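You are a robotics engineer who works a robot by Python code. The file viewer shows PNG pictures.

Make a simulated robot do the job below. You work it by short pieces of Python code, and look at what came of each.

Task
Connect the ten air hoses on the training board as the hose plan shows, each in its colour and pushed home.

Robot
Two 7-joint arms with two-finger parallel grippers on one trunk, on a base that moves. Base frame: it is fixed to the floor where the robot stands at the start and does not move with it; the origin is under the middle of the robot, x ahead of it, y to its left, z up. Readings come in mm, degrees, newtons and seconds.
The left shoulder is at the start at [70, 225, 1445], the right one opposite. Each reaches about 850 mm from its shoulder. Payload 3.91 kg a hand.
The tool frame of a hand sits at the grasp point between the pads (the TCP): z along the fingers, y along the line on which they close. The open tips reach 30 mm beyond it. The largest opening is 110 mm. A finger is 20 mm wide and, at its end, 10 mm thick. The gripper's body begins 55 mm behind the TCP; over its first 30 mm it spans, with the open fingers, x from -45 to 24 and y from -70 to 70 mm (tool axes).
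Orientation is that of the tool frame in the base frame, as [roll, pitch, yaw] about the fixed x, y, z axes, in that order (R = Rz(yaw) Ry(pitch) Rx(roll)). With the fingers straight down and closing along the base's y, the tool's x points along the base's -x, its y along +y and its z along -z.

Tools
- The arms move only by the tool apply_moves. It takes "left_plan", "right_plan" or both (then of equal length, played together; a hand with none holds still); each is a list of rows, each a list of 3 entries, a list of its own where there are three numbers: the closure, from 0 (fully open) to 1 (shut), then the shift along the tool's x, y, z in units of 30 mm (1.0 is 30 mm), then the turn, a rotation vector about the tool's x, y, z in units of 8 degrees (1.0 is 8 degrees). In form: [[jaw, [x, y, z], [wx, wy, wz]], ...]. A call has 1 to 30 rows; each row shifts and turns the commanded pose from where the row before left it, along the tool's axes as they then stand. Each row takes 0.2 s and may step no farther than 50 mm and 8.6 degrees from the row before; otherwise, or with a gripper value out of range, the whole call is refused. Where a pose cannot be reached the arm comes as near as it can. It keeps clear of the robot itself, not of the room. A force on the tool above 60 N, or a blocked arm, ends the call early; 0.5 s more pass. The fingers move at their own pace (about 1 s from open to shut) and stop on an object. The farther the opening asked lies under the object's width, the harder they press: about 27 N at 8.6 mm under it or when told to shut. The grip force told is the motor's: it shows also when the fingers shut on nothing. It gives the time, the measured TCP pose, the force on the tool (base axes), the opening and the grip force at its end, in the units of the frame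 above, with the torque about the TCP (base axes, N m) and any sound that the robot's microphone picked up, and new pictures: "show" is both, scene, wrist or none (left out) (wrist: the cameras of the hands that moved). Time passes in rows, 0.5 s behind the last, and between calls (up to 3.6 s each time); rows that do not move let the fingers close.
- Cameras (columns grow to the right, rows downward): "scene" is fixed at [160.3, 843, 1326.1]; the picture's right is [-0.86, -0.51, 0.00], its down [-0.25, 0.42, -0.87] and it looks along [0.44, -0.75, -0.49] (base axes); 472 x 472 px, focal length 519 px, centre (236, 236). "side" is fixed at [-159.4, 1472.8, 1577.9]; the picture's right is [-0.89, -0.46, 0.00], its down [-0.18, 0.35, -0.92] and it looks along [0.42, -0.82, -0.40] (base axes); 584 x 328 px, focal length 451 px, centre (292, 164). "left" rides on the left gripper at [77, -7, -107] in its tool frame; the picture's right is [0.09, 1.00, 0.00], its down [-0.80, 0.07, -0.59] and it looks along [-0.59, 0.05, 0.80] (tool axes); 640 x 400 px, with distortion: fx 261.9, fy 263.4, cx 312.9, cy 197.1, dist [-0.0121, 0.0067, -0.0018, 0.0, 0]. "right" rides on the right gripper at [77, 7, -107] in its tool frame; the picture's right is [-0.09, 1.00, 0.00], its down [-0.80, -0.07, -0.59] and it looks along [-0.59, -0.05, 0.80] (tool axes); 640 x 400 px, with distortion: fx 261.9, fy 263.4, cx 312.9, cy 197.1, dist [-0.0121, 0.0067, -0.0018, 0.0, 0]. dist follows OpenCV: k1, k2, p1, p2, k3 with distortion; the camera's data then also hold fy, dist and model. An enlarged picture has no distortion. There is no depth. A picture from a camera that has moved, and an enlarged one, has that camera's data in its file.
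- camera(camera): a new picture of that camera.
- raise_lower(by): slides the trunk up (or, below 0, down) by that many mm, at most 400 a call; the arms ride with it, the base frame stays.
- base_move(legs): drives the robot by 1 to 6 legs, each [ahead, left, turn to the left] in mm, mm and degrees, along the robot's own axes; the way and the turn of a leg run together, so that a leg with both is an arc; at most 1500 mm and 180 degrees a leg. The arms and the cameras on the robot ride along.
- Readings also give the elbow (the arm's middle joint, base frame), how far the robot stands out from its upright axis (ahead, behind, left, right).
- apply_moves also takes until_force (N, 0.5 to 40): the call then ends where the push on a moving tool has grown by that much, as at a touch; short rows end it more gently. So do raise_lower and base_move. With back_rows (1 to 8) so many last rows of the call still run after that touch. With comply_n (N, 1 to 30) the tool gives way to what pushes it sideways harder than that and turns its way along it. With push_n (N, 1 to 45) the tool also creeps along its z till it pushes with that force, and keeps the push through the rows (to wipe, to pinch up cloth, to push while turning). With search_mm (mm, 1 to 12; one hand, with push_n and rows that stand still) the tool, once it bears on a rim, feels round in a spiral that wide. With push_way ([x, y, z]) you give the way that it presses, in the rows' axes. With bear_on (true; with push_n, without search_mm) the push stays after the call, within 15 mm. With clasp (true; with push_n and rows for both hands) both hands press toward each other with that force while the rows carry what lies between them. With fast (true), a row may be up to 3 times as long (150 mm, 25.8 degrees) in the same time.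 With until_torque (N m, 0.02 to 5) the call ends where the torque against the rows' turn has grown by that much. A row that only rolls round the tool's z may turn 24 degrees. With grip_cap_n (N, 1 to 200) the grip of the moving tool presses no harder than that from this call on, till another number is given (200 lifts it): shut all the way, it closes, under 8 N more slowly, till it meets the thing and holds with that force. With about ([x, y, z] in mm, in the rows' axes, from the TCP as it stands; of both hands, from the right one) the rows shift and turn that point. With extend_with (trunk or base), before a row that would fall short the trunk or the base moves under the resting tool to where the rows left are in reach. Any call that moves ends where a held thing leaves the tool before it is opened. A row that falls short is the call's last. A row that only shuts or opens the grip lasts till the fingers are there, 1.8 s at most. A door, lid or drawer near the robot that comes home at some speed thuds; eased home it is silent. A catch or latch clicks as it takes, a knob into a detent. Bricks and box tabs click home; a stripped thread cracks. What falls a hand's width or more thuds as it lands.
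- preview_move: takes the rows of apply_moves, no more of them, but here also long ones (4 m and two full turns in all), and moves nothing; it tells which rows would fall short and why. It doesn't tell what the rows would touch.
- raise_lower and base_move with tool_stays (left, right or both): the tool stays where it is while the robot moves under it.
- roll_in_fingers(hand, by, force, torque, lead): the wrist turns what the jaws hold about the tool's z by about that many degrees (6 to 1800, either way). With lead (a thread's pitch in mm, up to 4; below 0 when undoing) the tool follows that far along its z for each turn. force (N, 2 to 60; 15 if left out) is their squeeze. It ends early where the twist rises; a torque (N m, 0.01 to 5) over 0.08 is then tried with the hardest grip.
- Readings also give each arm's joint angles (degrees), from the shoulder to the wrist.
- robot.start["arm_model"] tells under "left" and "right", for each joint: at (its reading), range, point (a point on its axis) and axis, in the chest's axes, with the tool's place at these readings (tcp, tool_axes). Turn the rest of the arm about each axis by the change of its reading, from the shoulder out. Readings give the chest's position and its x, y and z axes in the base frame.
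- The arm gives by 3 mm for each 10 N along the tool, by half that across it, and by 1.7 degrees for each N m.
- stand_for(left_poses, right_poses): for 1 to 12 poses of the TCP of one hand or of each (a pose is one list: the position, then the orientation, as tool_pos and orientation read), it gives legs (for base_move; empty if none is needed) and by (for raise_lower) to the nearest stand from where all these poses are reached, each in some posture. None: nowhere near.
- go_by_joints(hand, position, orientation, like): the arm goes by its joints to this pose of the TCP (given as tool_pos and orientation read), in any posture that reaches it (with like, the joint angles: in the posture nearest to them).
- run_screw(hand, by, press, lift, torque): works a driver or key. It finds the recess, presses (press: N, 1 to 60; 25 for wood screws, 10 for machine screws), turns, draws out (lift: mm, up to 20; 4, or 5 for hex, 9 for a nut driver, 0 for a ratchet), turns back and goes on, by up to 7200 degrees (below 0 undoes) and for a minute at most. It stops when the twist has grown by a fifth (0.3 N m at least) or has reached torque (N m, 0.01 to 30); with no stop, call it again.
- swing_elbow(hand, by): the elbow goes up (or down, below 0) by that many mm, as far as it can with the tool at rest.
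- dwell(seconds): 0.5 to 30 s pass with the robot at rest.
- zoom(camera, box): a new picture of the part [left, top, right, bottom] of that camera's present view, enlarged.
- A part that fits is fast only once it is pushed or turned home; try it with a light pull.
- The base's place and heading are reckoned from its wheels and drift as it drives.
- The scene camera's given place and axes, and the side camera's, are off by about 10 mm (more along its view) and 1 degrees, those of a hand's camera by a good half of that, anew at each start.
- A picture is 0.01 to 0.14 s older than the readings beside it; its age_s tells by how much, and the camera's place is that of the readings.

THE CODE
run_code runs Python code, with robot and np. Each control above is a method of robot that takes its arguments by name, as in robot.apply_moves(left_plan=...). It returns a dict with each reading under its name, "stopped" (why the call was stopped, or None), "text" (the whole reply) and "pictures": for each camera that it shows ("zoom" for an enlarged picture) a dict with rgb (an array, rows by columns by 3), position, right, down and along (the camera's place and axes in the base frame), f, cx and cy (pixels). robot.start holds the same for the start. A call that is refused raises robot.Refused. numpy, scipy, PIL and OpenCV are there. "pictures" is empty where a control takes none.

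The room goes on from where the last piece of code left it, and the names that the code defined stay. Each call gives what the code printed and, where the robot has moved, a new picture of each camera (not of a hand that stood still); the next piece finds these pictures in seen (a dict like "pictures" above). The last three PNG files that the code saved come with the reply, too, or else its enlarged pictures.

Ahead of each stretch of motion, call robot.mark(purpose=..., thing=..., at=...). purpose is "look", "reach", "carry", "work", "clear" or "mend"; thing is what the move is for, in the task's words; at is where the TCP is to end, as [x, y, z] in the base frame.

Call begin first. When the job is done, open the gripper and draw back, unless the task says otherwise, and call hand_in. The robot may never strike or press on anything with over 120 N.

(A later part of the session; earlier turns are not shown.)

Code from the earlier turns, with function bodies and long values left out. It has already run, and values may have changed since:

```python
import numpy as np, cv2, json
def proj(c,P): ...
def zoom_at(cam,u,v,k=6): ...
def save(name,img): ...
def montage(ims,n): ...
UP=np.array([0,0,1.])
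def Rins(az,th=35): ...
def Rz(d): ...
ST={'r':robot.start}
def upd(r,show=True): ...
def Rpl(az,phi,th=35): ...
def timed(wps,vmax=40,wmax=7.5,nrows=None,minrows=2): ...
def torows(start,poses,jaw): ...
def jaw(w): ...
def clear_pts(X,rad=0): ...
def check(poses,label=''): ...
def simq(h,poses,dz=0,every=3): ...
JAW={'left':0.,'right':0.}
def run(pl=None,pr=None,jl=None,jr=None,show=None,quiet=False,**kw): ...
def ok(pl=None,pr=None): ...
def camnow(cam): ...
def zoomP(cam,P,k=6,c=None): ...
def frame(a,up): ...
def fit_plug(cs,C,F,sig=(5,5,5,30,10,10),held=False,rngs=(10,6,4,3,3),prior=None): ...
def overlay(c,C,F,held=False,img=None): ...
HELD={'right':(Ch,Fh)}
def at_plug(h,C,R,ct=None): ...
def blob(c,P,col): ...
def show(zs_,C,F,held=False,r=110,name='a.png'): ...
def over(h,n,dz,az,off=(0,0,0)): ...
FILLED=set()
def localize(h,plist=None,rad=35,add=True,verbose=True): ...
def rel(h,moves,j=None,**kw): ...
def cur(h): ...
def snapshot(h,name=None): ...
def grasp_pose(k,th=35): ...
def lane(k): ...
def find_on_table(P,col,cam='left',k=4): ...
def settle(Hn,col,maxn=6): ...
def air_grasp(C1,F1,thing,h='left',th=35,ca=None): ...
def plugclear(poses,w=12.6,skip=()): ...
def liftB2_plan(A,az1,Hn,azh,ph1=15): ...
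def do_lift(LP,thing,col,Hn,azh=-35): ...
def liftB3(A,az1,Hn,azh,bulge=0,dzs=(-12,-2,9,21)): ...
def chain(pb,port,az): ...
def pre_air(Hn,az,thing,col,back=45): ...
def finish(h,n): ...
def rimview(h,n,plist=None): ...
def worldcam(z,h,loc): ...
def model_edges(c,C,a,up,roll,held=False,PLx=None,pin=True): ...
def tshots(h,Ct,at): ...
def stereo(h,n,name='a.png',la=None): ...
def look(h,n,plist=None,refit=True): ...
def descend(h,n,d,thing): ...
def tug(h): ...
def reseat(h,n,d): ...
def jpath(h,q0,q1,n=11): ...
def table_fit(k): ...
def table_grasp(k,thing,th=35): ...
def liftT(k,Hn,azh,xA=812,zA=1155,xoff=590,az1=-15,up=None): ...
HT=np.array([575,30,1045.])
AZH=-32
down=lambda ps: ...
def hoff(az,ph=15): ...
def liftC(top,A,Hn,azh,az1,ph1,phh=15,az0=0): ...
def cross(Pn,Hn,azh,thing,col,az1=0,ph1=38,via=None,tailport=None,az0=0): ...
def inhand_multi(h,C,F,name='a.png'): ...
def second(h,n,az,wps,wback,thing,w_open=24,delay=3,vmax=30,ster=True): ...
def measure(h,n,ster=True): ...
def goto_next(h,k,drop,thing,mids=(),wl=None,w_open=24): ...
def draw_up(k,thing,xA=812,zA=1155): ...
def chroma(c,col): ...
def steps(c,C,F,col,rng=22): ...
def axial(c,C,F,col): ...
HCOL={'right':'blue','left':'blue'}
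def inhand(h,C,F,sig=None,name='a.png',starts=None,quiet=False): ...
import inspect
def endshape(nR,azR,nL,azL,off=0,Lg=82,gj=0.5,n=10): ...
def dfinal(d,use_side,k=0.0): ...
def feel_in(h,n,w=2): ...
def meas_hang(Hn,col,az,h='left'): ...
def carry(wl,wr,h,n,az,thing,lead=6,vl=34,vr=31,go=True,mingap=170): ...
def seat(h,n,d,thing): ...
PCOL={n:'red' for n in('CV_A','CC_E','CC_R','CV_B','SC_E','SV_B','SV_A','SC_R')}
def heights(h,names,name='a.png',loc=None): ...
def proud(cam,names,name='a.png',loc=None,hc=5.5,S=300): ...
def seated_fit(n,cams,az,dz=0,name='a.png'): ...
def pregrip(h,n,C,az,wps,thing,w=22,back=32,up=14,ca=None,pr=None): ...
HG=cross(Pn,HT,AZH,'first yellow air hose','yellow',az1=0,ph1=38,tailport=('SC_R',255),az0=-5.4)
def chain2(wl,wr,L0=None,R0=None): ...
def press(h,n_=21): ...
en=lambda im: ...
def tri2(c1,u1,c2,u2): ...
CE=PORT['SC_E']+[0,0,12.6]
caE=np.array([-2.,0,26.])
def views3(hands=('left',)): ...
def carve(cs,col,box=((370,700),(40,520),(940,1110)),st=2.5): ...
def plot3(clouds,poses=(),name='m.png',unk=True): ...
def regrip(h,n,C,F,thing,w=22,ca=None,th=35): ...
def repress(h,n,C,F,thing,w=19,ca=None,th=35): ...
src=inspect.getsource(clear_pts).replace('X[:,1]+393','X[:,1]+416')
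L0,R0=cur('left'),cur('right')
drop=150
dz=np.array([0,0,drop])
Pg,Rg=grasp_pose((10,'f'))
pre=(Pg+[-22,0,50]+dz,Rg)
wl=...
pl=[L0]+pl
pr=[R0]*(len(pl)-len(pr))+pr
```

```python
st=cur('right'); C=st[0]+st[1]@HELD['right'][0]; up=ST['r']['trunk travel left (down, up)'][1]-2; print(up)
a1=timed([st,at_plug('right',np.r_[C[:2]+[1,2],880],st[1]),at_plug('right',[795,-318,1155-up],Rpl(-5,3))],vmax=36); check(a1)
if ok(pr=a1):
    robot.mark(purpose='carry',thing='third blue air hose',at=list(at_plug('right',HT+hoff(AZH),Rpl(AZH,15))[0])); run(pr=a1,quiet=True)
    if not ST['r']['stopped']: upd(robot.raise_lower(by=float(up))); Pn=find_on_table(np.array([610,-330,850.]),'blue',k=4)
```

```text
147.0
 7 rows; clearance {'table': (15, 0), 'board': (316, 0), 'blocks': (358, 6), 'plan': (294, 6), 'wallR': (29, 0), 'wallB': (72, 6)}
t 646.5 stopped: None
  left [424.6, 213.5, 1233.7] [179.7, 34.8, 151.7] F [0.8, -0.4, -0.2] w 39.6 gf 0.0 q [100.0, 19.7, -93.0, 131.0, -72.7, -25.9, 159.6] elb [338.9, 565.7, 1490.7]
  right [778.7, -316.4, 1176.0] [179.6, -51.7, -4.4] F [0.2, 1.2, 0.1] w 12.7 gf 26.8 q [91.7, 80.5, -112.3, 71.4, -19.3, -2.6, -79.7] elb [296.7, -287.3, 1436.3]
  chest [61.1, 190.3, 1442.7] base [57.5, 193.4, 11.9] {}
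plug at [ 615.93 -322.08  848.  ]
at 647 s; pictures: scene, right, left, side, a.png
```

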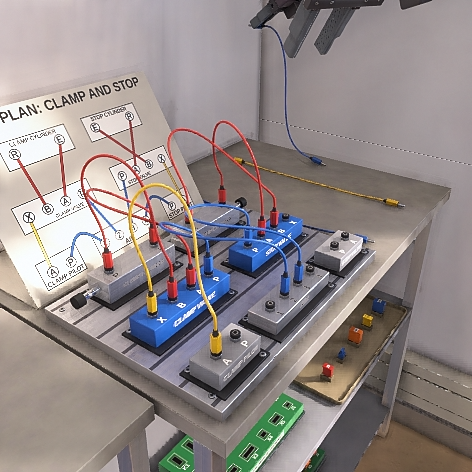

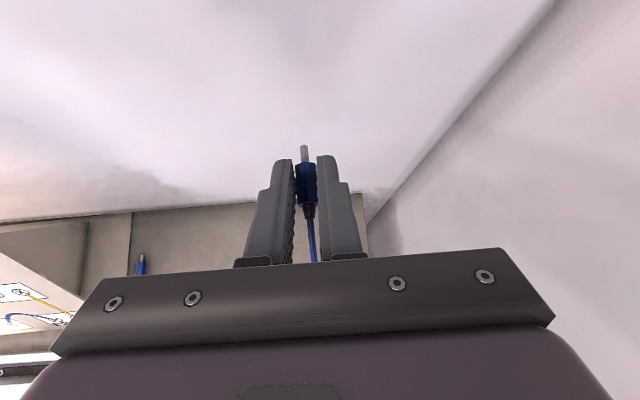

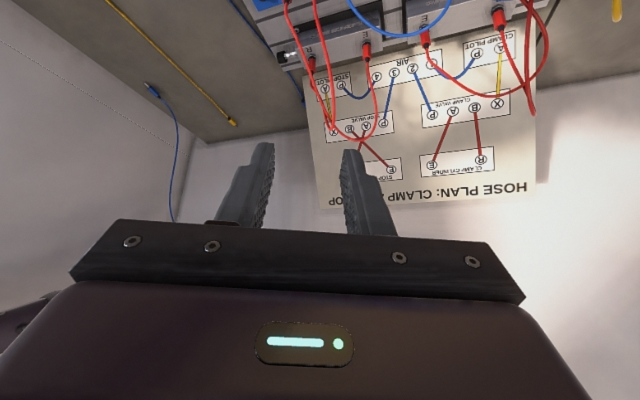

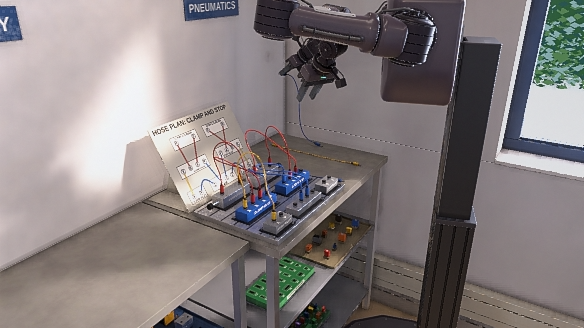

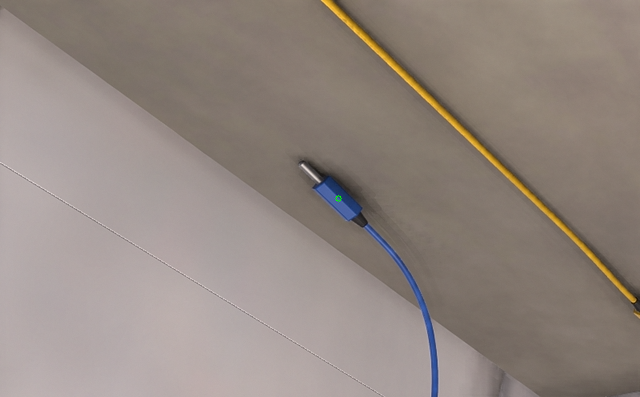

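```python
a2,b=liftC(cur('right'),np.array([Pn[0]-12,Pn[1],866.]),HT,AZH,0,38,az0=-4.4); simq('right',a2+b,every=3)
HG=cross(Pn,HT,AZH,'third blue air hose','blue',az1=0,ph1=38,tailport=('SC_R',255),az0=-4.4); print(HG)
if HG: zs=zoomP('scene',HG[0],k=6); print(blob(zs,HG[0],'blue'),proj(zs,HG[0]))
```

```text
0 [  90.   80. -108.   71.  -24.   -2.  -81.] 0 39 elbow [ 298. -289. 1435.]
   3 [ 94.  82. -98.  69. -57.   1. -88.] 0 27 elbow [ 293. -291. 1443.]
   6 [100.  78. -97.  63. -76.   2. -93.] 0 8 elbow [ 310. -283. 1453.]
   9 [ 107.   77. -100.   61.  -81.    1.  -94.] 0 3 elbow [ 312. -281. 1464.]
   12 [ 117.   77. -106.   65.  -84.    1.  -90.] 1 0 elbow [ 309. -281. 1477.]
   15 [ 139.   76. -121.   78.  -84.    0.  -72.] 20 0 elbow [ 295. -283. 1503.]
   18 [ 150.   72. -131.   96.  -84.   -2.  -45.] 15 0 elbow [ 292. -277. 1530.]
   21 [ 155.   58. -135.  107.  -84.    1.  -18.] 4 0 elbow [ 304. -241. 1591.]
   24 [ 155.   42. -135.  110.  -84.    5.    3.] 0 0 elbow [ 317. -180. 1648.]
   27 [ 155.   35. -135.  110.  -83.    7.   11.] 0 1 elbow [ 322. -147. 1667.]
R 28 rows; clearance {'table': (312, 0), 'board': (423, 0), 'blocks': (438, 0), 'plan': (328, 0), 'wallR': (59, 6), 'wallB': (81, 0)}
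L 28 rows; clearance {'table': (199, 27), 'board': (183, 27), 'blocks': (150, 27), 'plan': (252, 27), 'wallR': (445, 27), 'wallB': (362, 27)}
chain: every row is in reach
t 653.5 stopped: None
  left [516.7, 66.9, 1071.2] [-180.0, 35.0, 148.3] F [0.0, 0.2, -0.4] w 39.6 gf 0.1 q [82.1, -9.1, -110.9, 84.3, -44.1, -31.6, 131.8] elb [373.3, 420.5, 1392.1]
  right [619.2, 1.5, 1428.5] [-179.9, -40.0, -32.2] F [-0.6, 0.2, -0.2] w 12.7 gf 27.4 q [155.1, 35.7, -133.5, 111.6, -84.9, 6.8, 11.1] elb [319.3, -148.2, 1665.2]
  chest [62.0, 191.4, 1442.2] base [57.5, 193.4, 11.9] {"left joints allow a turn about the tool's z of": [60.0, -140.0], "right joints allow a turn about the tool's z of": [160.0, -180.0]}
Traceback (most recent call last):
  File "code179", line 2, in <module>
    HG=cross(Pn,HT,AZH,'third blue air hose','blue',az1=0,ph1=38,tailport=('SC_R',255),az0=-4.4); print(HG)
  File "code101", line 15, in cross
    settle(Hn,col); zl,C1,F1=meas_hang(Hn,col,az); show([zl],C1,F1,r=170,name='b.png'); return C1,F1
    ~~~~~~^^^^^^^^
  File "code65", line 4, in settle
    z,b,amp=track('left',Hn,col,n=4)
            ~~~~~^^^^^^^^^^^^^^^^^^^
  File "code42", line 9, in track
    s=z['f']/((P-z['position'])@z['along']); o=np.array(out); print('track (mm)',((o-o.mean(0))/s).round(1).tolist()); return z,o.mean(0),np.abs((o-o.mean(0))/s).max()
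                                               ~~~~~~~~^^^^^
ValueError: setting an array element with a sequence. The requested array has an inhomogeneous shape after 1 dimensions. The detected shape was (4,) + inhomogeneous part.
at 657 s; pictures: scene, right, left, side, 2062_zoom.png, 2063_zoom.png, 2064_zoom.png
```

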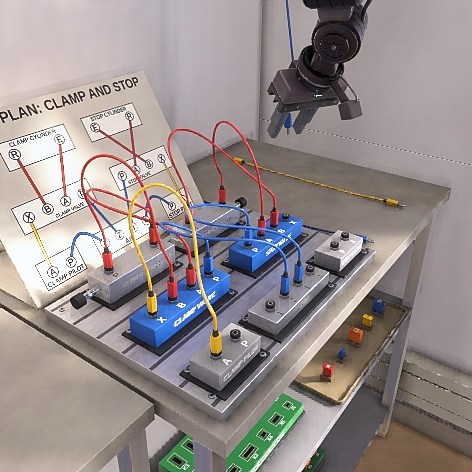

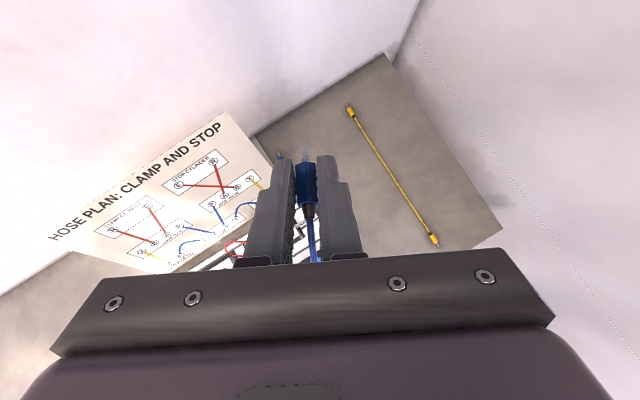

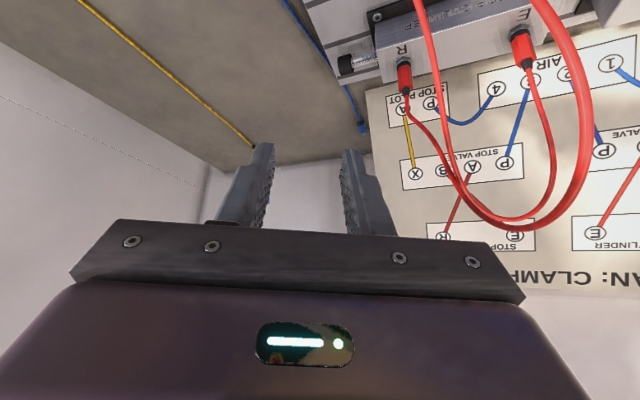

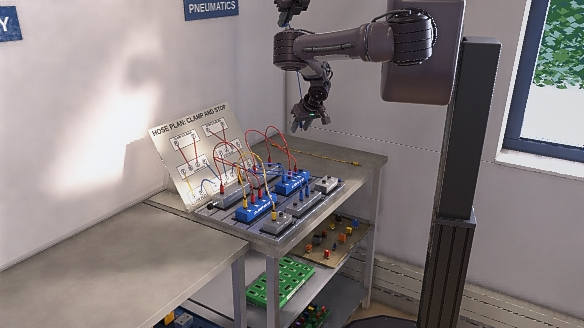

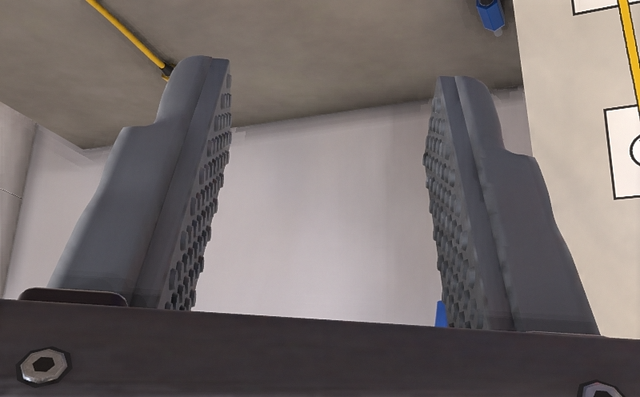

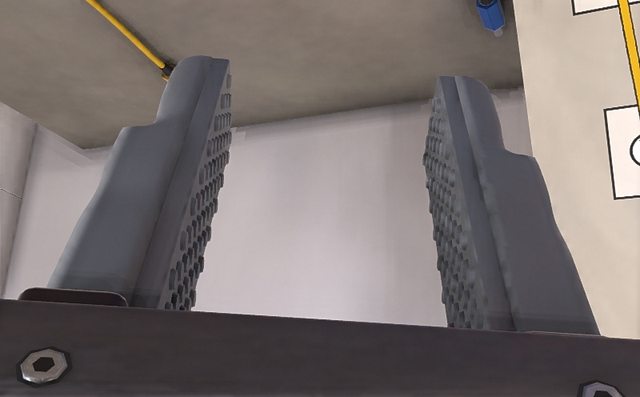

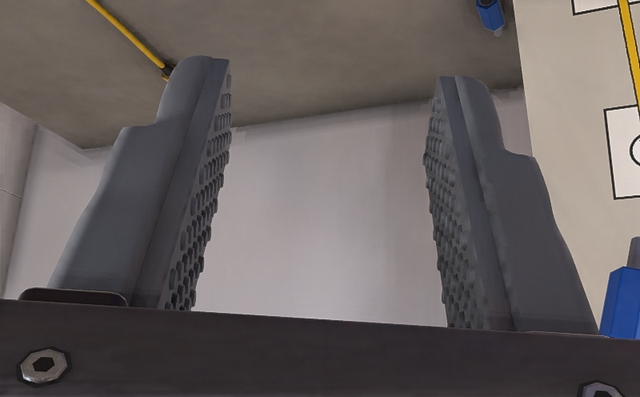

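```python
ST['r']=robot.dwell(seconds=30)
try:
    settle(HT,'blue'); zl,C1,F1=meas_hang(HT,'blue',148); show([zl],C1,F1,r=170,name='b.png'); HG=(C1,F1)
    zs=zoomP('scene',HG[0],k=6); print(blob(zs,HG[0],'blue'),proj(zs,HG[0]))
except Exception as e: print(repr(e))
```

```text
track (mm) [[0.0, -0.0], [-0.0, 0.0], [-0.0, 0.0], [0.0, -0.0]]
hang [ 579.37   31.06 1046.51] [-0. -0. -1.] edge az 144.0 {'n': 109, 'inl': 0.69, 'med': 0.37, 'sd': array([0.06, 0.06, 0.09, 0.86, 0.26, 0.22])} [86, 78]
[235.54 238.22] [236.01 236.2 ]
at 692 s; pictures: scene, side, b.png
```

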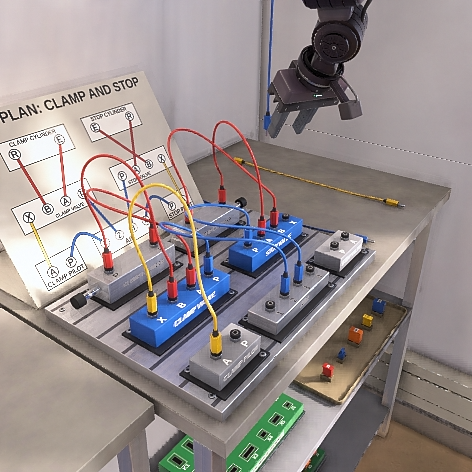

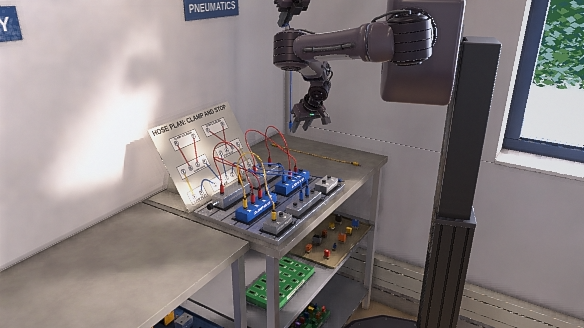

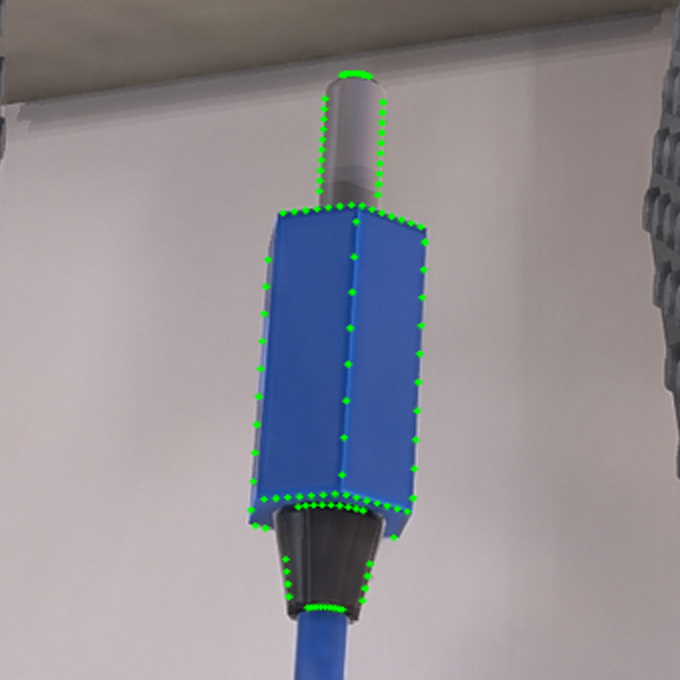

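```python
air_grasp(*HG,'third blue air hose, second plug')
L0,R0=cur('left'),cur('right'); azL=178
wl=[L0,at_plug('left',[465,130,1082],Rins(150)),at_plug('left',[405,300,1075],Rins(162)),over('left','CP_P',95,175,off=(-26,-12,0)),over('left','CP_P',45,azL,off=(-6,0,0)),over('left','CP_P',13,azL)]
wr=[R0,at_plug('right',[535,50,1320],Rpl(295,45)),at_plug('right',[455,130,1210],Rins(255)),at_plug('right',[415,195,1075],Rins(232))]
pl,pr=carry(wl,wr,'left','CP_P',azL,'',go=False,vr=32)
for az in(185,190,195,200):
    tr=timed([pr[-1],over('right','A1',120,az+10,off=(-25,-15,0)),over('right','A1',-25,az)],vmax=45,wmax=8); tl=timed([pl[-1],(np.array([360,450,1020.]),Rins(160)),(np.array([400,570,1030.]),Rins(125))],nrows=len(tr),vmax=70,wmax=12)
    print(az,len(tr),len(tl),plugclear([over('right','A1',-14,az)],20),chain2(pl[1::2]+[pl[-1]]+tl,pr[1::2]+[pr[-1]]+tr)[:300])
```

```text
6 rows; clearance {'table': (197, 5), 'board': (181, 5), 'blocks': (145, 4), 'plan': (206, 5), 'wallR': (425, 4), 'wallB': (308, 5)}
t 693.9 stopped: None
  left [566.8, 39.7, 1065.7] [-179.8, 34.8, 144.0] F [-0.5, -0.4, 0.2] w 12.4 gf 26.9 q [81.2, -15.1, -112.0, 68.8, -39.3, -21.3, 121.7] elb [372.6, 389.3, 1393.6]
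  right [619.1, 1.8, 1428.6] [180.0, -40.0, -32.1] F [-0.4, 0.3, -0.6] w 12.7 gf 27.0 q [154.9, 35.7, -133.5, 111.9, -84.8, 6.6, 11.4] elb [322.6, -151.5, 1668.7]
  chest [61.1, 190.5, 1444.5] base [57.5, 193.4, 11.9] {"left joints allow a turn about the tool's z of": [40.0, -120.0]}
expected in tool [-1.57  1.23 24.98] [ 0.57 -0.    0.82]
left in hand [-1.66 -0.06 24.31] angle 34.9 side 0.0 tip [13.21 -0.04 45.63] contrast [68, 26] corner h -10.1
L 21 rows; clearance {'table': (85, 20), 'board': (69, 20), 'blocks': (40, 20), 'plan': (216, 0), 'wallR': (428, 0), 'wallB': (317, 0)}
R 21 rows; clearance {'table': (224, 20), 'board': (208, 20), 'blocks': (179, 20), 'plan': (372, 20), 'wallR': (369, 11), 'wallB': (261, 0)}
span [336, 321, 302, 285, 270, 258, 252, 249, 250, 253, 258, 264, 270, 276, 279, 281, 280, 271, 261, 254, 250]
(np.float64(17.8), 'CP_A', 20) (np.float64(143.9), 'A3', 20) (np.float64(10.9), 'CP_A', 0) gap 264
True
185 10 10 (np.float64(9.6), 'A2', 0) right hand would fall short: row 9 (row 9: joint 4 at its end (1 is at the shoulder); short by 58.0 mm and 9.0 degrees; another posture of the arm reaches the last pose; with extend_with the robot looks for a place from which the rows are in reach)
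190 10 10 (np.float64(7.8), 'A2', 0) right hand would fall short: row 9 (row 9: joint 4 at its end (1 is at the shoulder); short by 58.0 mm and 9.0 degrees; another posture of the arm reaches the last pose; with extend_with the robot looks for a place from which the rows are in reach)
195 9 9 (np.float64(5.8), 'A2', 0) right hand would fall short: row 9 (row 9: joint 4 at its end (1 is at the shoulder); short by 58.0 mm and 9.0 degrees; another posture of the arm reaches the last pose; with extend_with the robot looks for a place from which the rows are in reach)
200 9 9 (np.float64(3.7), 'A2', 0) right hand would fall short: row 9 (row 9: joint 4 at its end (1 is at the shoulder); short by 58.0 mm and 9.0 degrees; another posture of the arm reaches the last pose; with extend_with the robot looks for a place from which the rows are in reach)
at 694 s; pictures: scene, left, side, a.png
```

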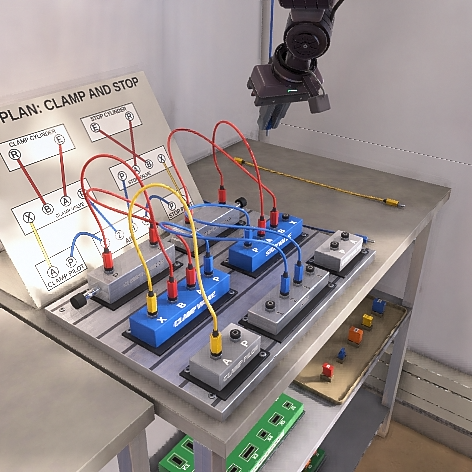

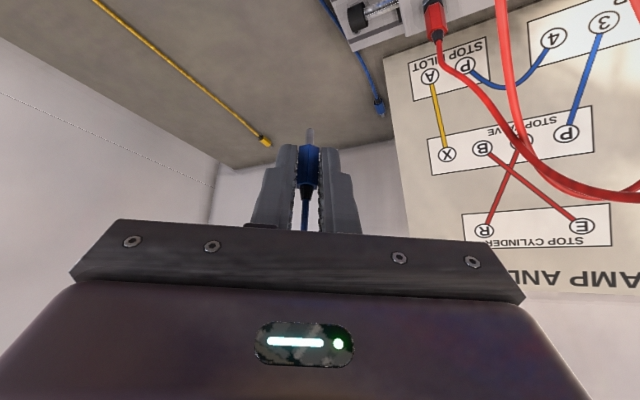

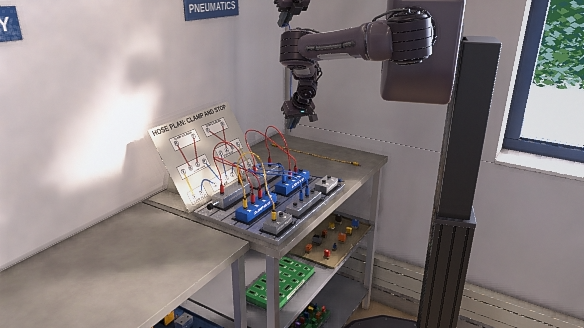

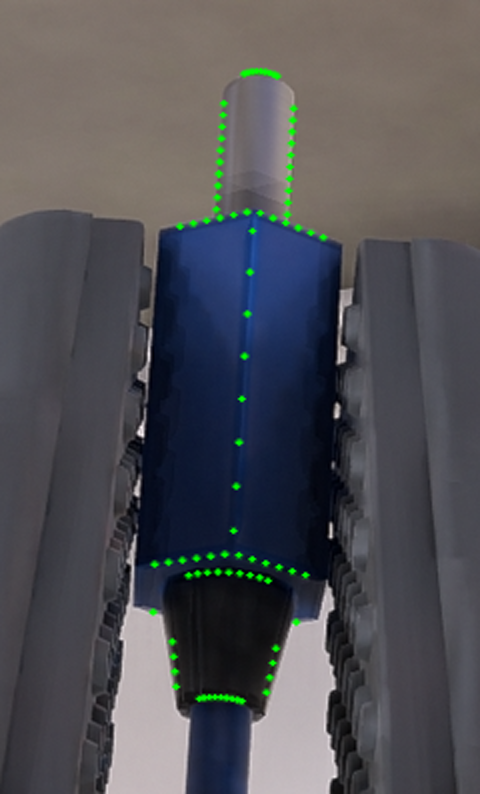

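```python
wr=[R0,at_plug('right',[550,50,1320],Rpl(295,45)),at_plug('right',[490,135,1215],Rins(250)),at_plug('right',[455,205,1085],Rins(225))]
pl,pr=carry(wl,wr,'left','CP_P',azL,'',go=False,vr=32); simq('right',pr,every=4)
for az in(185,190,195):
    tr=timed([pr[-1],over('right','A1',120,az+10,off=(-20,-15,0)),over('right','A1',-25,az)],vmax=45,wmax=8); tl=timed([pl[-1],(np.array([360,450,1020.]),Rins(160)),(np.array([400,570,1030.]),Rins(125))],nrows=len(tr),vmax=70,wmax=12)
    print(az,len(tr),len(tl),chain2(pl[1::2]+[pl[-1]]+tl,pr[1::2]+[pr[-1]]+tr)[:300])
```

```text
L 22 rows; clearance {'table': (85, 21), 'board': (69, 21), 'blocks': (40, 21), 'plan': (216, 0), 'wallR': (428, 0), 'wallB': (317, 0)}
R 22 rows; clearance {'table': (234, 21), 'board': (218, 21), 'blocks': (186, 21), 'plan': (344, 21), 'wallR': (374, 12), 'wallB': (260, 0)}
span [337, 322, 304, 287, 273, 262, 256, 253, 254, 258, 263, 270, 276, 283, 289, 292, 292, 287, 275, 262, 254, 250]
(np.float64(17.8), 'CP_A', 21) (np.float64(149.3), 'SV_A', 21) (np.float64(10.9), 'CP_A', 0) gap 262
True
   0 [ 155.   34. -135.  111.  -84.    9.   13.] 0 0 elbow [ 323. -144. 1670.]
   4 [ 151.   30. -136.  108.  -81.   28.   34.] 0 3 elbow [ 339. -121. 1670.]
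   8 [ 142.   44. -128.  112.  -77.   33.   55.] 0 7 elbow [ 358. -180. 1613.]
   12 [ 125.   69. -113.  124.  -67.   23.   75.] 0 17 elbow [ 333. -261. 1509.]
   16 [  99.   76. -106.  139.  -48.  -10.   97.] 0 5 elbow [ 319. -278. 1453.]
   20 [  74.   57. -103.  135.  -40.  -43.  110.] 0 9 elbow [ 388. -216. 1389.]
   21 [  70.   55. -101.  134.  -40.  -46.  110.] 0 10 elbow [ 390. -211. 1377.]
185 10 10 right hand would fall short: row 16, 17, 18, 19 (row 16: joint 5, 7 at its end (1 is at the shoulder); short by 27.0 mm and 6.0 degrees; another posture of the arm reaches the last pose; with extend_with the robot looks for a place from which the rows are in reach)
190 9 9 right hand would fall short: row 16, 17 (row 16: joint 5, 7 at its end (1 is at the shoulder); short by 32.0 mm and 7.0 degrees; another posture of the arm reaches the last pose; with extend_with the robot looks for a place from which the rows are in reach)
195 9 9 right hand would fall short: row 16 (row 16: joint 5, 7 at its end (1 is at the shoulder); short by 10.0 mm and 2.0 degrees; another posture of the arm reaches the last pose; with extend_with the robot looks for a place from which the rows are in reach)
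at 694 s; pictures: scene, side
```

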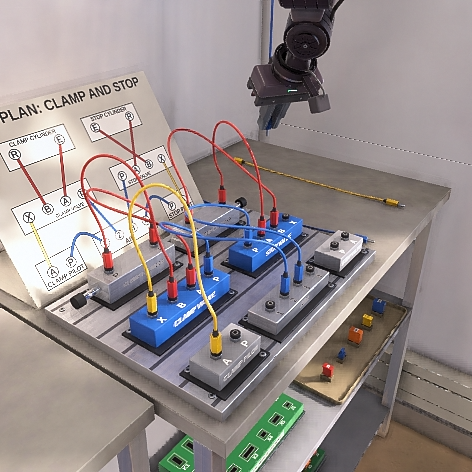

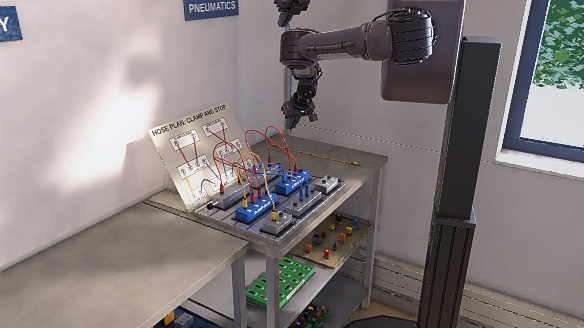

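```python
d=carry(wl,wr,'left','CP_P',azL,'third blue air hose to clamp pilot P',vr=32)
```

```text
L 22 rows; clearance {'table': (85, 21), 'board': (69, 21), 'blocks': (40, 21), 'plan': (216, 0), 'wallR': (428, 0), 'wallB': (317, 0)}
R 22 rows; clearance {'table': (234, 21), 'board': (218, 21), 'blocks': (186, 21), 'plan': (344, 21), 'wallR': (374, 12), 'wallB': (260, 0)}
span [337, 322, 304, 287, 273, 262, 256, 253, 254, 258, 263, 270, 276, 283, 289, 292, 292, 287, 275, 262, 254, 250]
(np.float64(17.8), 'CP_A', 21) (np.float64(149.3), 'SV_A', 21) (np.float64(10.9), 'CP_A', 0) gap 262
True
t 699.5 stopped: None
  left [406.9, 405.9, 954.1] [-179.6, 35.2, 178.2] F [-0.2, 0.4, -0.6] w 12.4 gf 27.2 q [62.1, 49.6, -124.4, 113.7, 4.7, -51.1, 96.5] elb [207.4, 676.8, 1335.7]
  right [442.2, 192.5, 1104.3] [-179.9, 35.2, -134.7] F [-0.1, 0.0, 0.1] w 12.7 gf 26.8 q [92.6, 49.0, -124.5, 134.6, -31.6, -43.4, 118.6] elb [419.7, -186.0, 1441.0]
  chest [60.5, 193.7, 1443.1] base [57.5, 193.4, 11.9] {"left joints allow a turn about the tool's z of": [290.0, -180.0], "right joints allow a turn about the tool's z of": [60.0, -300.0]}
left in hand [-1.61 -0.03 24.28] angle 34.9 side -0.1 tip [13.26 -0.08 45.61] contrast [92, 23] corner h -10.2
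loc left ['CP_P', 'A1'] corr [-1.79  0.41 -0.1   0.03  0.03 -0.05] res [0.2 0.2] sd [0.47 0.24 0.33]
tip->port (base) [ -0.35  -1.4  -11.9 ] plug axis [ 0.   -0.01 -1.  ]
loc right ['CP_P'] corr [-0.82 -0.15 -0.4  -0.06  0.07  0.08] res [0.1] sd [0.94 1.07 1.04]
side view shift None along [-0.97  0.23 -0.01]
no side view TypeError("'NoneType' object is not subscriptable")
at 700 s; pictures: scene, right, left, side, b.png
```

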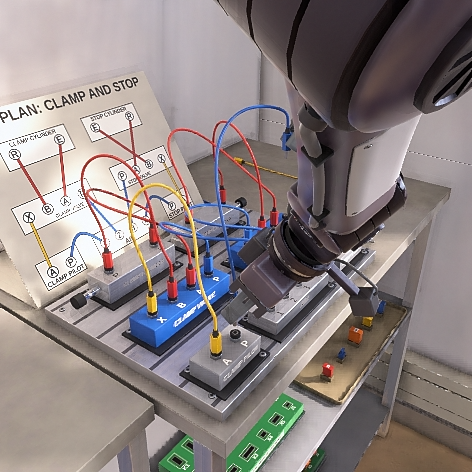

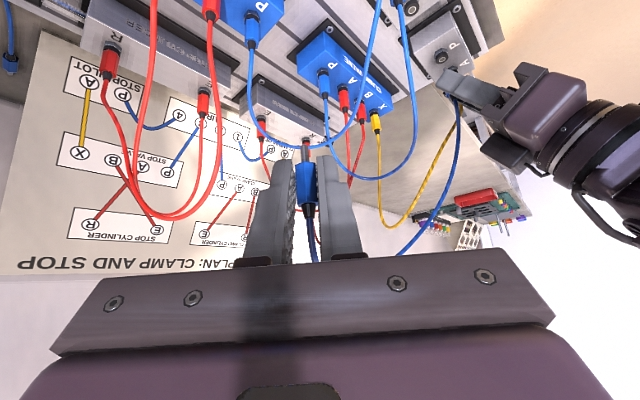

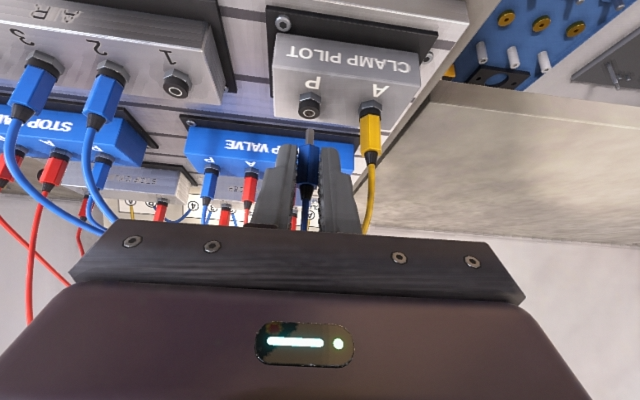

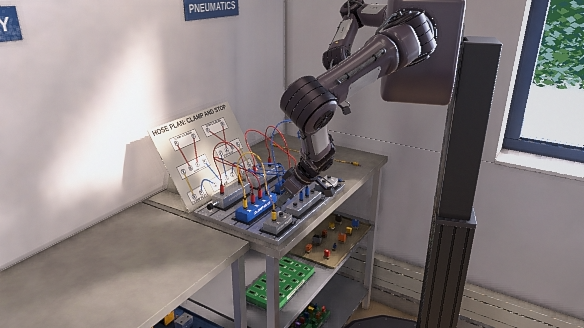

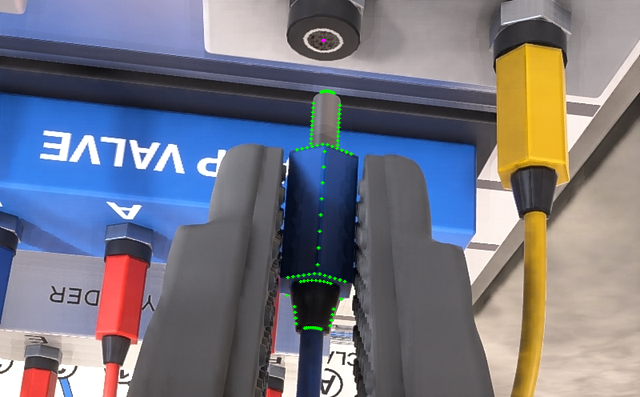

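```python
dd=dfinal(d,False,0.45); print(dd)
seat('left','CP_P',dd,'third blue air hose into clamp pilot P')
```

```text
[  0.02  -1.41 -12.14]
t 701.2 stop stopped in row 6 ( depth ~1.6 F [0.8, -0.5, -0.1]
left in hand [-1.64 -0.04 24.33] angle 34.9 side -0.0 tip [13.23 -0.06 45.65] contrast [93, 23] corner h -10.1
loc left ['A1'] corr [-0.79 -0.69 -0.41  0.    0.02 -0.03] res [0.1] sd [1.09 0.73 0.8 ]
tip->port (base) [-1.38  1.17  2.15] plug axis [ 0.   -0.01 -1.  ]
ON THE RIM
at 701 s; pictures: scene, left, side, a.png
```

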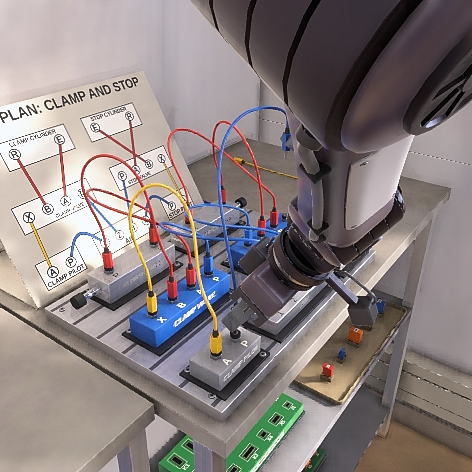

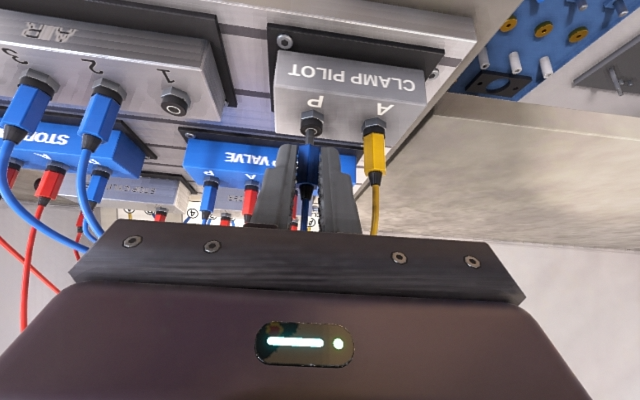

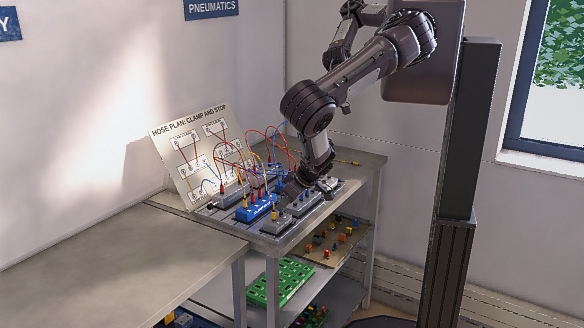

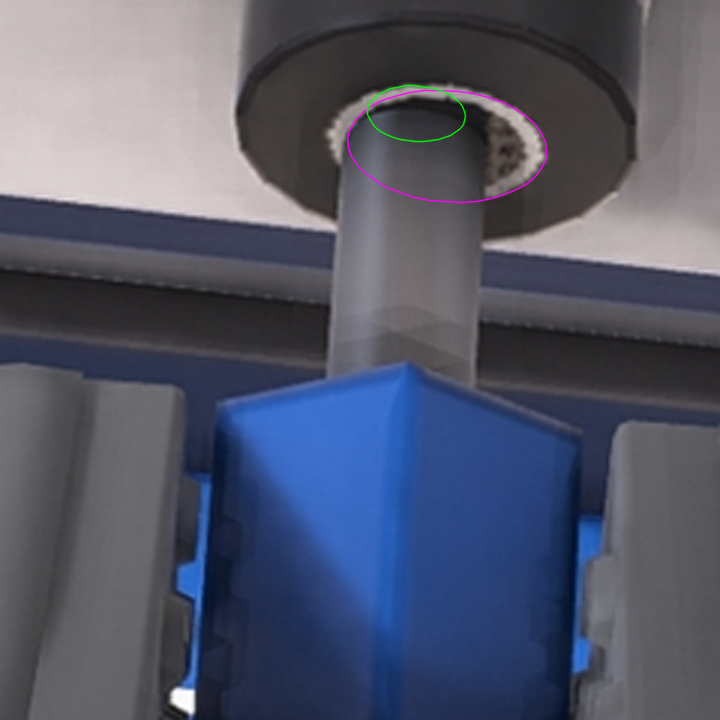

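```python
def feel_in(h,n,w=2):
    r=rel(h,[[0,0,0]]*3,push_n=20,push_way=[0,0,-1],search_mm=w); ims=[snapshot(h)]; done=False
    if r.get('heard'):
        z0=cur(h)[0][2]; r=tug(h); ims.append(snapshot(h)); done=r['_tug'] and cur(h)[0][2]-z0<3
    save('a.png',montage(ims,len(ims))); print('SEATED' if done else 'NOT CONFIRMED',n)
    if done: FILLED.add(n)
    return done
feel_in('left','CP_P',2)
```

```text
t 704.3 stop: stopped in row 3 (left hand): it sank and bears again, or is held from two sides; the commanded pose is now the measured one | moved [ -0.95   0.01 -12.79] turn [ 1.05 -1.27  0.47] F [-2.1, -0.3, 3.8] T [0.01, 0.15, 0.01] w 12.4 {'left_mean force': [-1.1, 1.87, 7.3], 'right_mean force': [-0.02, -0.04, -0.27], 'the left tool went since the first touch': [-1.1, 0.2, -12.3], 'heard': 'snap', 'stopped in row 3 (left hand)': 'it sank and bears again, or is held from two sides; the commanded pose is now the measured one'}
t 705.0 stop: None | moved [ 0.92 -0.12  0.66] turn [-0.04  0.23 -0.18] F [-1.5, -0.8, -6.4] T [-0.07, 0.21, -0.03] w 12.4 {}
SEATED CP_P
at 705 s; pictures: scene, left, side, a.png
```

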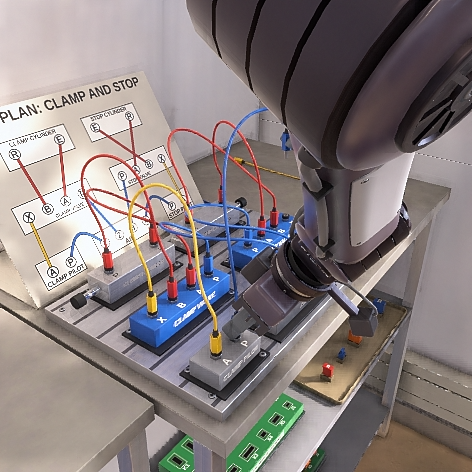

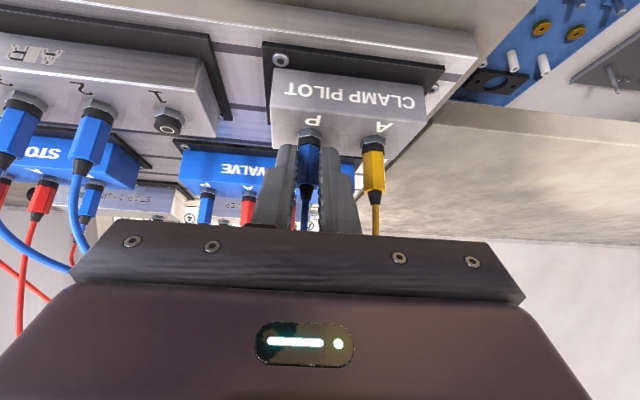

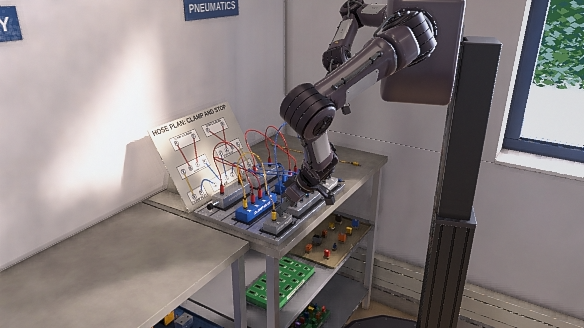

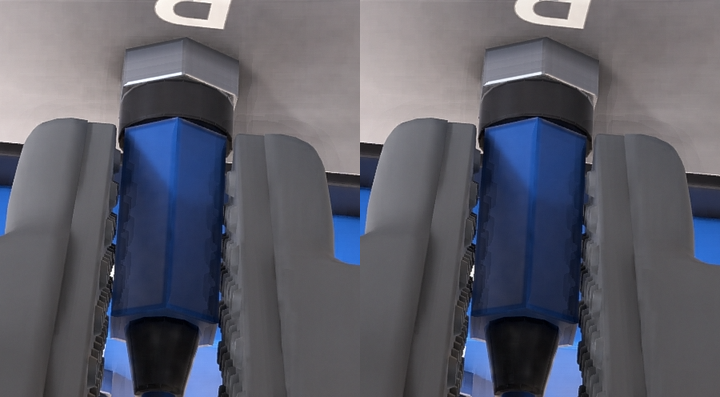

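```python
d=second('right','A1',196,[over('right','A1',150,222,off=(-8,-45,0)),over('right','A1',85,207,off=(-22,-4,0)),over('right','A1',38,197,off=(-8,0,0))],[(np.array([345,465,1015.]),Rins(160)),(np.array([385,590,1020.]),Rins(125))],'third blue air hose to AIR 1',delay=5,vmax=24,w_open=22)
```

```text
right 18 rows; clearance {'table': (80, 17), 'board': (64, 17), 'blocks': (38, 17), 'plan': (317, 17), 'wallR': (481, 0), 'wallB': (430, 4)}
left 18 rows; clearance {'table': (59, 0), 'board': (43, 0), 'blocks': (13, 0), 'plan': (305, 0), 'wallR': (762, 2), 'wallB': (508, 0)}
(np.float64(8.4), 'A2', 18) (np.float64(16.5), 'CP_P', 0) (np.float64(4.0), 'A2', 0)
t 711.0 stopped: None
  left [384.7, 589.9, 1022.5] [179.7, 35.2, 124.8] F [-0.2, 1.2, 0.8] w 39.3 gf 0.0 q [73.6, 83.4, -112.3, 104.2, -29.3, 15.8, 41.8] elb [64.3, 726.3, 1418.3]
  right [392.3, 314.8, 949.0] [178.7, 34.9, -164.5] F [-0.3, 0.1, 0.4] w 12.7 gf 26.7 q [52.5, 11.7, -108.3, 96.6, -42.3, -72.0, 147.0] elb [405.3, -6.4, 1256.8]
  chest [59.2, 195.3, 1442.2] base [57.5, 193.4, 11.9] {"left joints allow a turn about the tool's z of": [210.0, -130.0], "right joints allow a turn about the tool's z of": [180.0, -130.0]}
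right in hand [-6.72 -0.03 26.8 ] angle 35.0 side -0.1 tip [ 8.17 -0.1  48.11] contrast [130, 29] corner h -4.5
loc right ['A4', 'A1'] corr [-1.44 -0.7  -0.36  0.    0.03 -0.05] res [0.1 0. ] sd [0.37 0.26 0.24]
tip->port (base) [  2.9    0.19 -12.15] plug axis [-0.01  0.02 -1.  ]
loc left ['SP_A', 'SP_P', 'A4', 'A1'] corr [-1.04  0.26 -0.75 -0.07  0.08  0.  ] res [0.2 0.5 0.5 0.3] sd [0.77 1.01 0.87]
side view shift (np.int64(14), np.float64(-0.059422695009262144), np.float64(0.2158834112958677)) along [ 0.97  0.26 -0.  ]
at 711 s; pictures: scene, right, left, side, b.png, a.png
```

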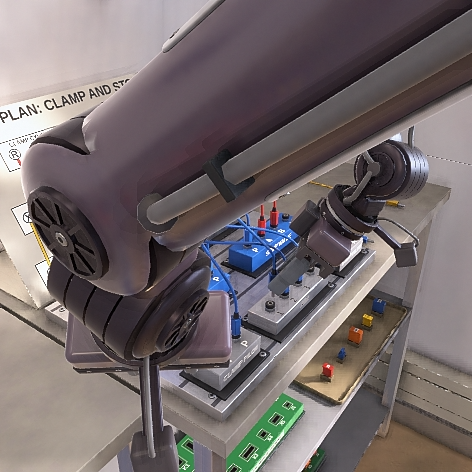

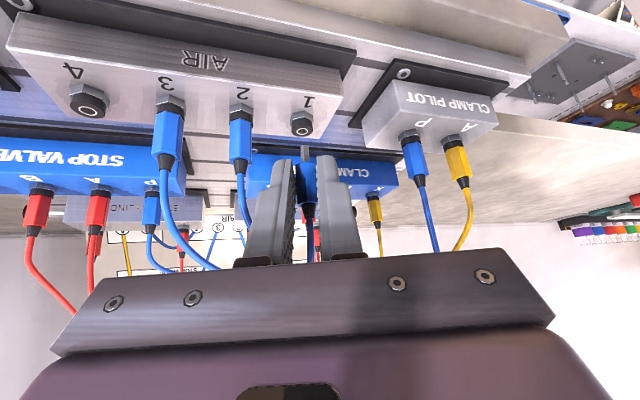

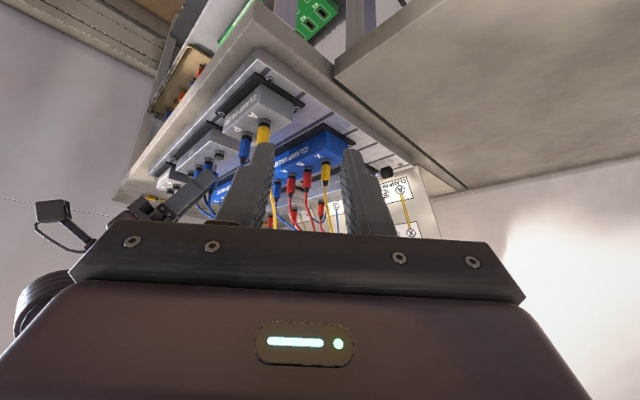

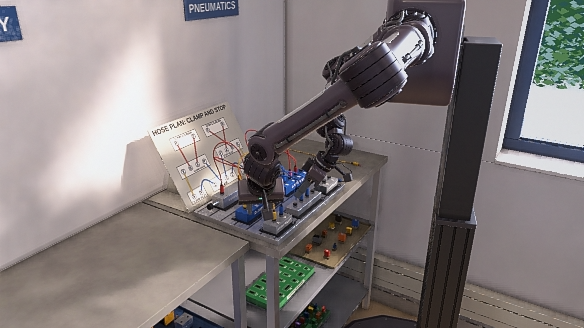

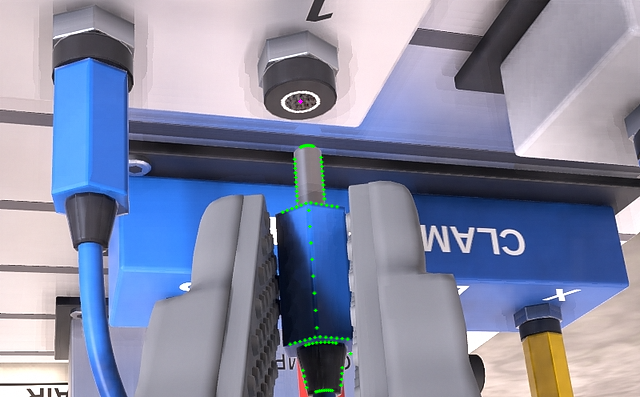

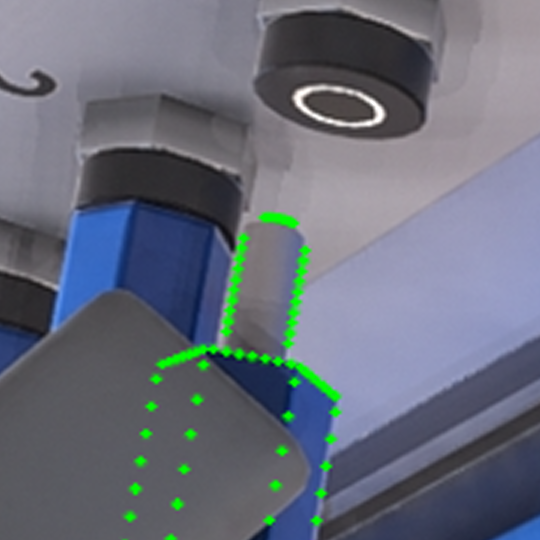

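```python
def seat(h,n,d,thing):
    dep=descend(h,n,d,thing)
    if dep>6: return finish(h,n)
    if dep>0.8: print('in the mouth'); return feel_in(h,n,2)
    ST['d']=rimview(h,n); print('ON THE RIM'); return False
dd=dfinal(d,True,0.1); print(dd)
seat('right','A1',dd,'third blue air hose into AIR 1')
```

```text
side view says 0.07
[  2.97   0.2  -12.18]
t 713.1 stop stopped in row 7 ( depth ~8.8 F [0.0, 2.0, -4.8]
t 714.2 stop: None | moved [ 0.57  1.48 -5.85] turn [ 0.19 -0.76 -0.26] F [-0.2, -2.0, 17.7] T [-0.05, -0.24, -0.04] w 12.7 {'left_mean force': [0.21, -0.15, -0.06], 'right_mean force': [-0.4, -1.27, 11.05], 'heard': 'snap'}
t 714.9 stop: None | moved [-0.22 -1.37  0.53] turn [-0.1   1.12  0.2 ] F [-0.6, 2.1, -4.3] T [0.02, -0.02, 0.03] w 12.7 {}
SEATED A1
at 715 s; pictures: scene, right, side, a.png
```

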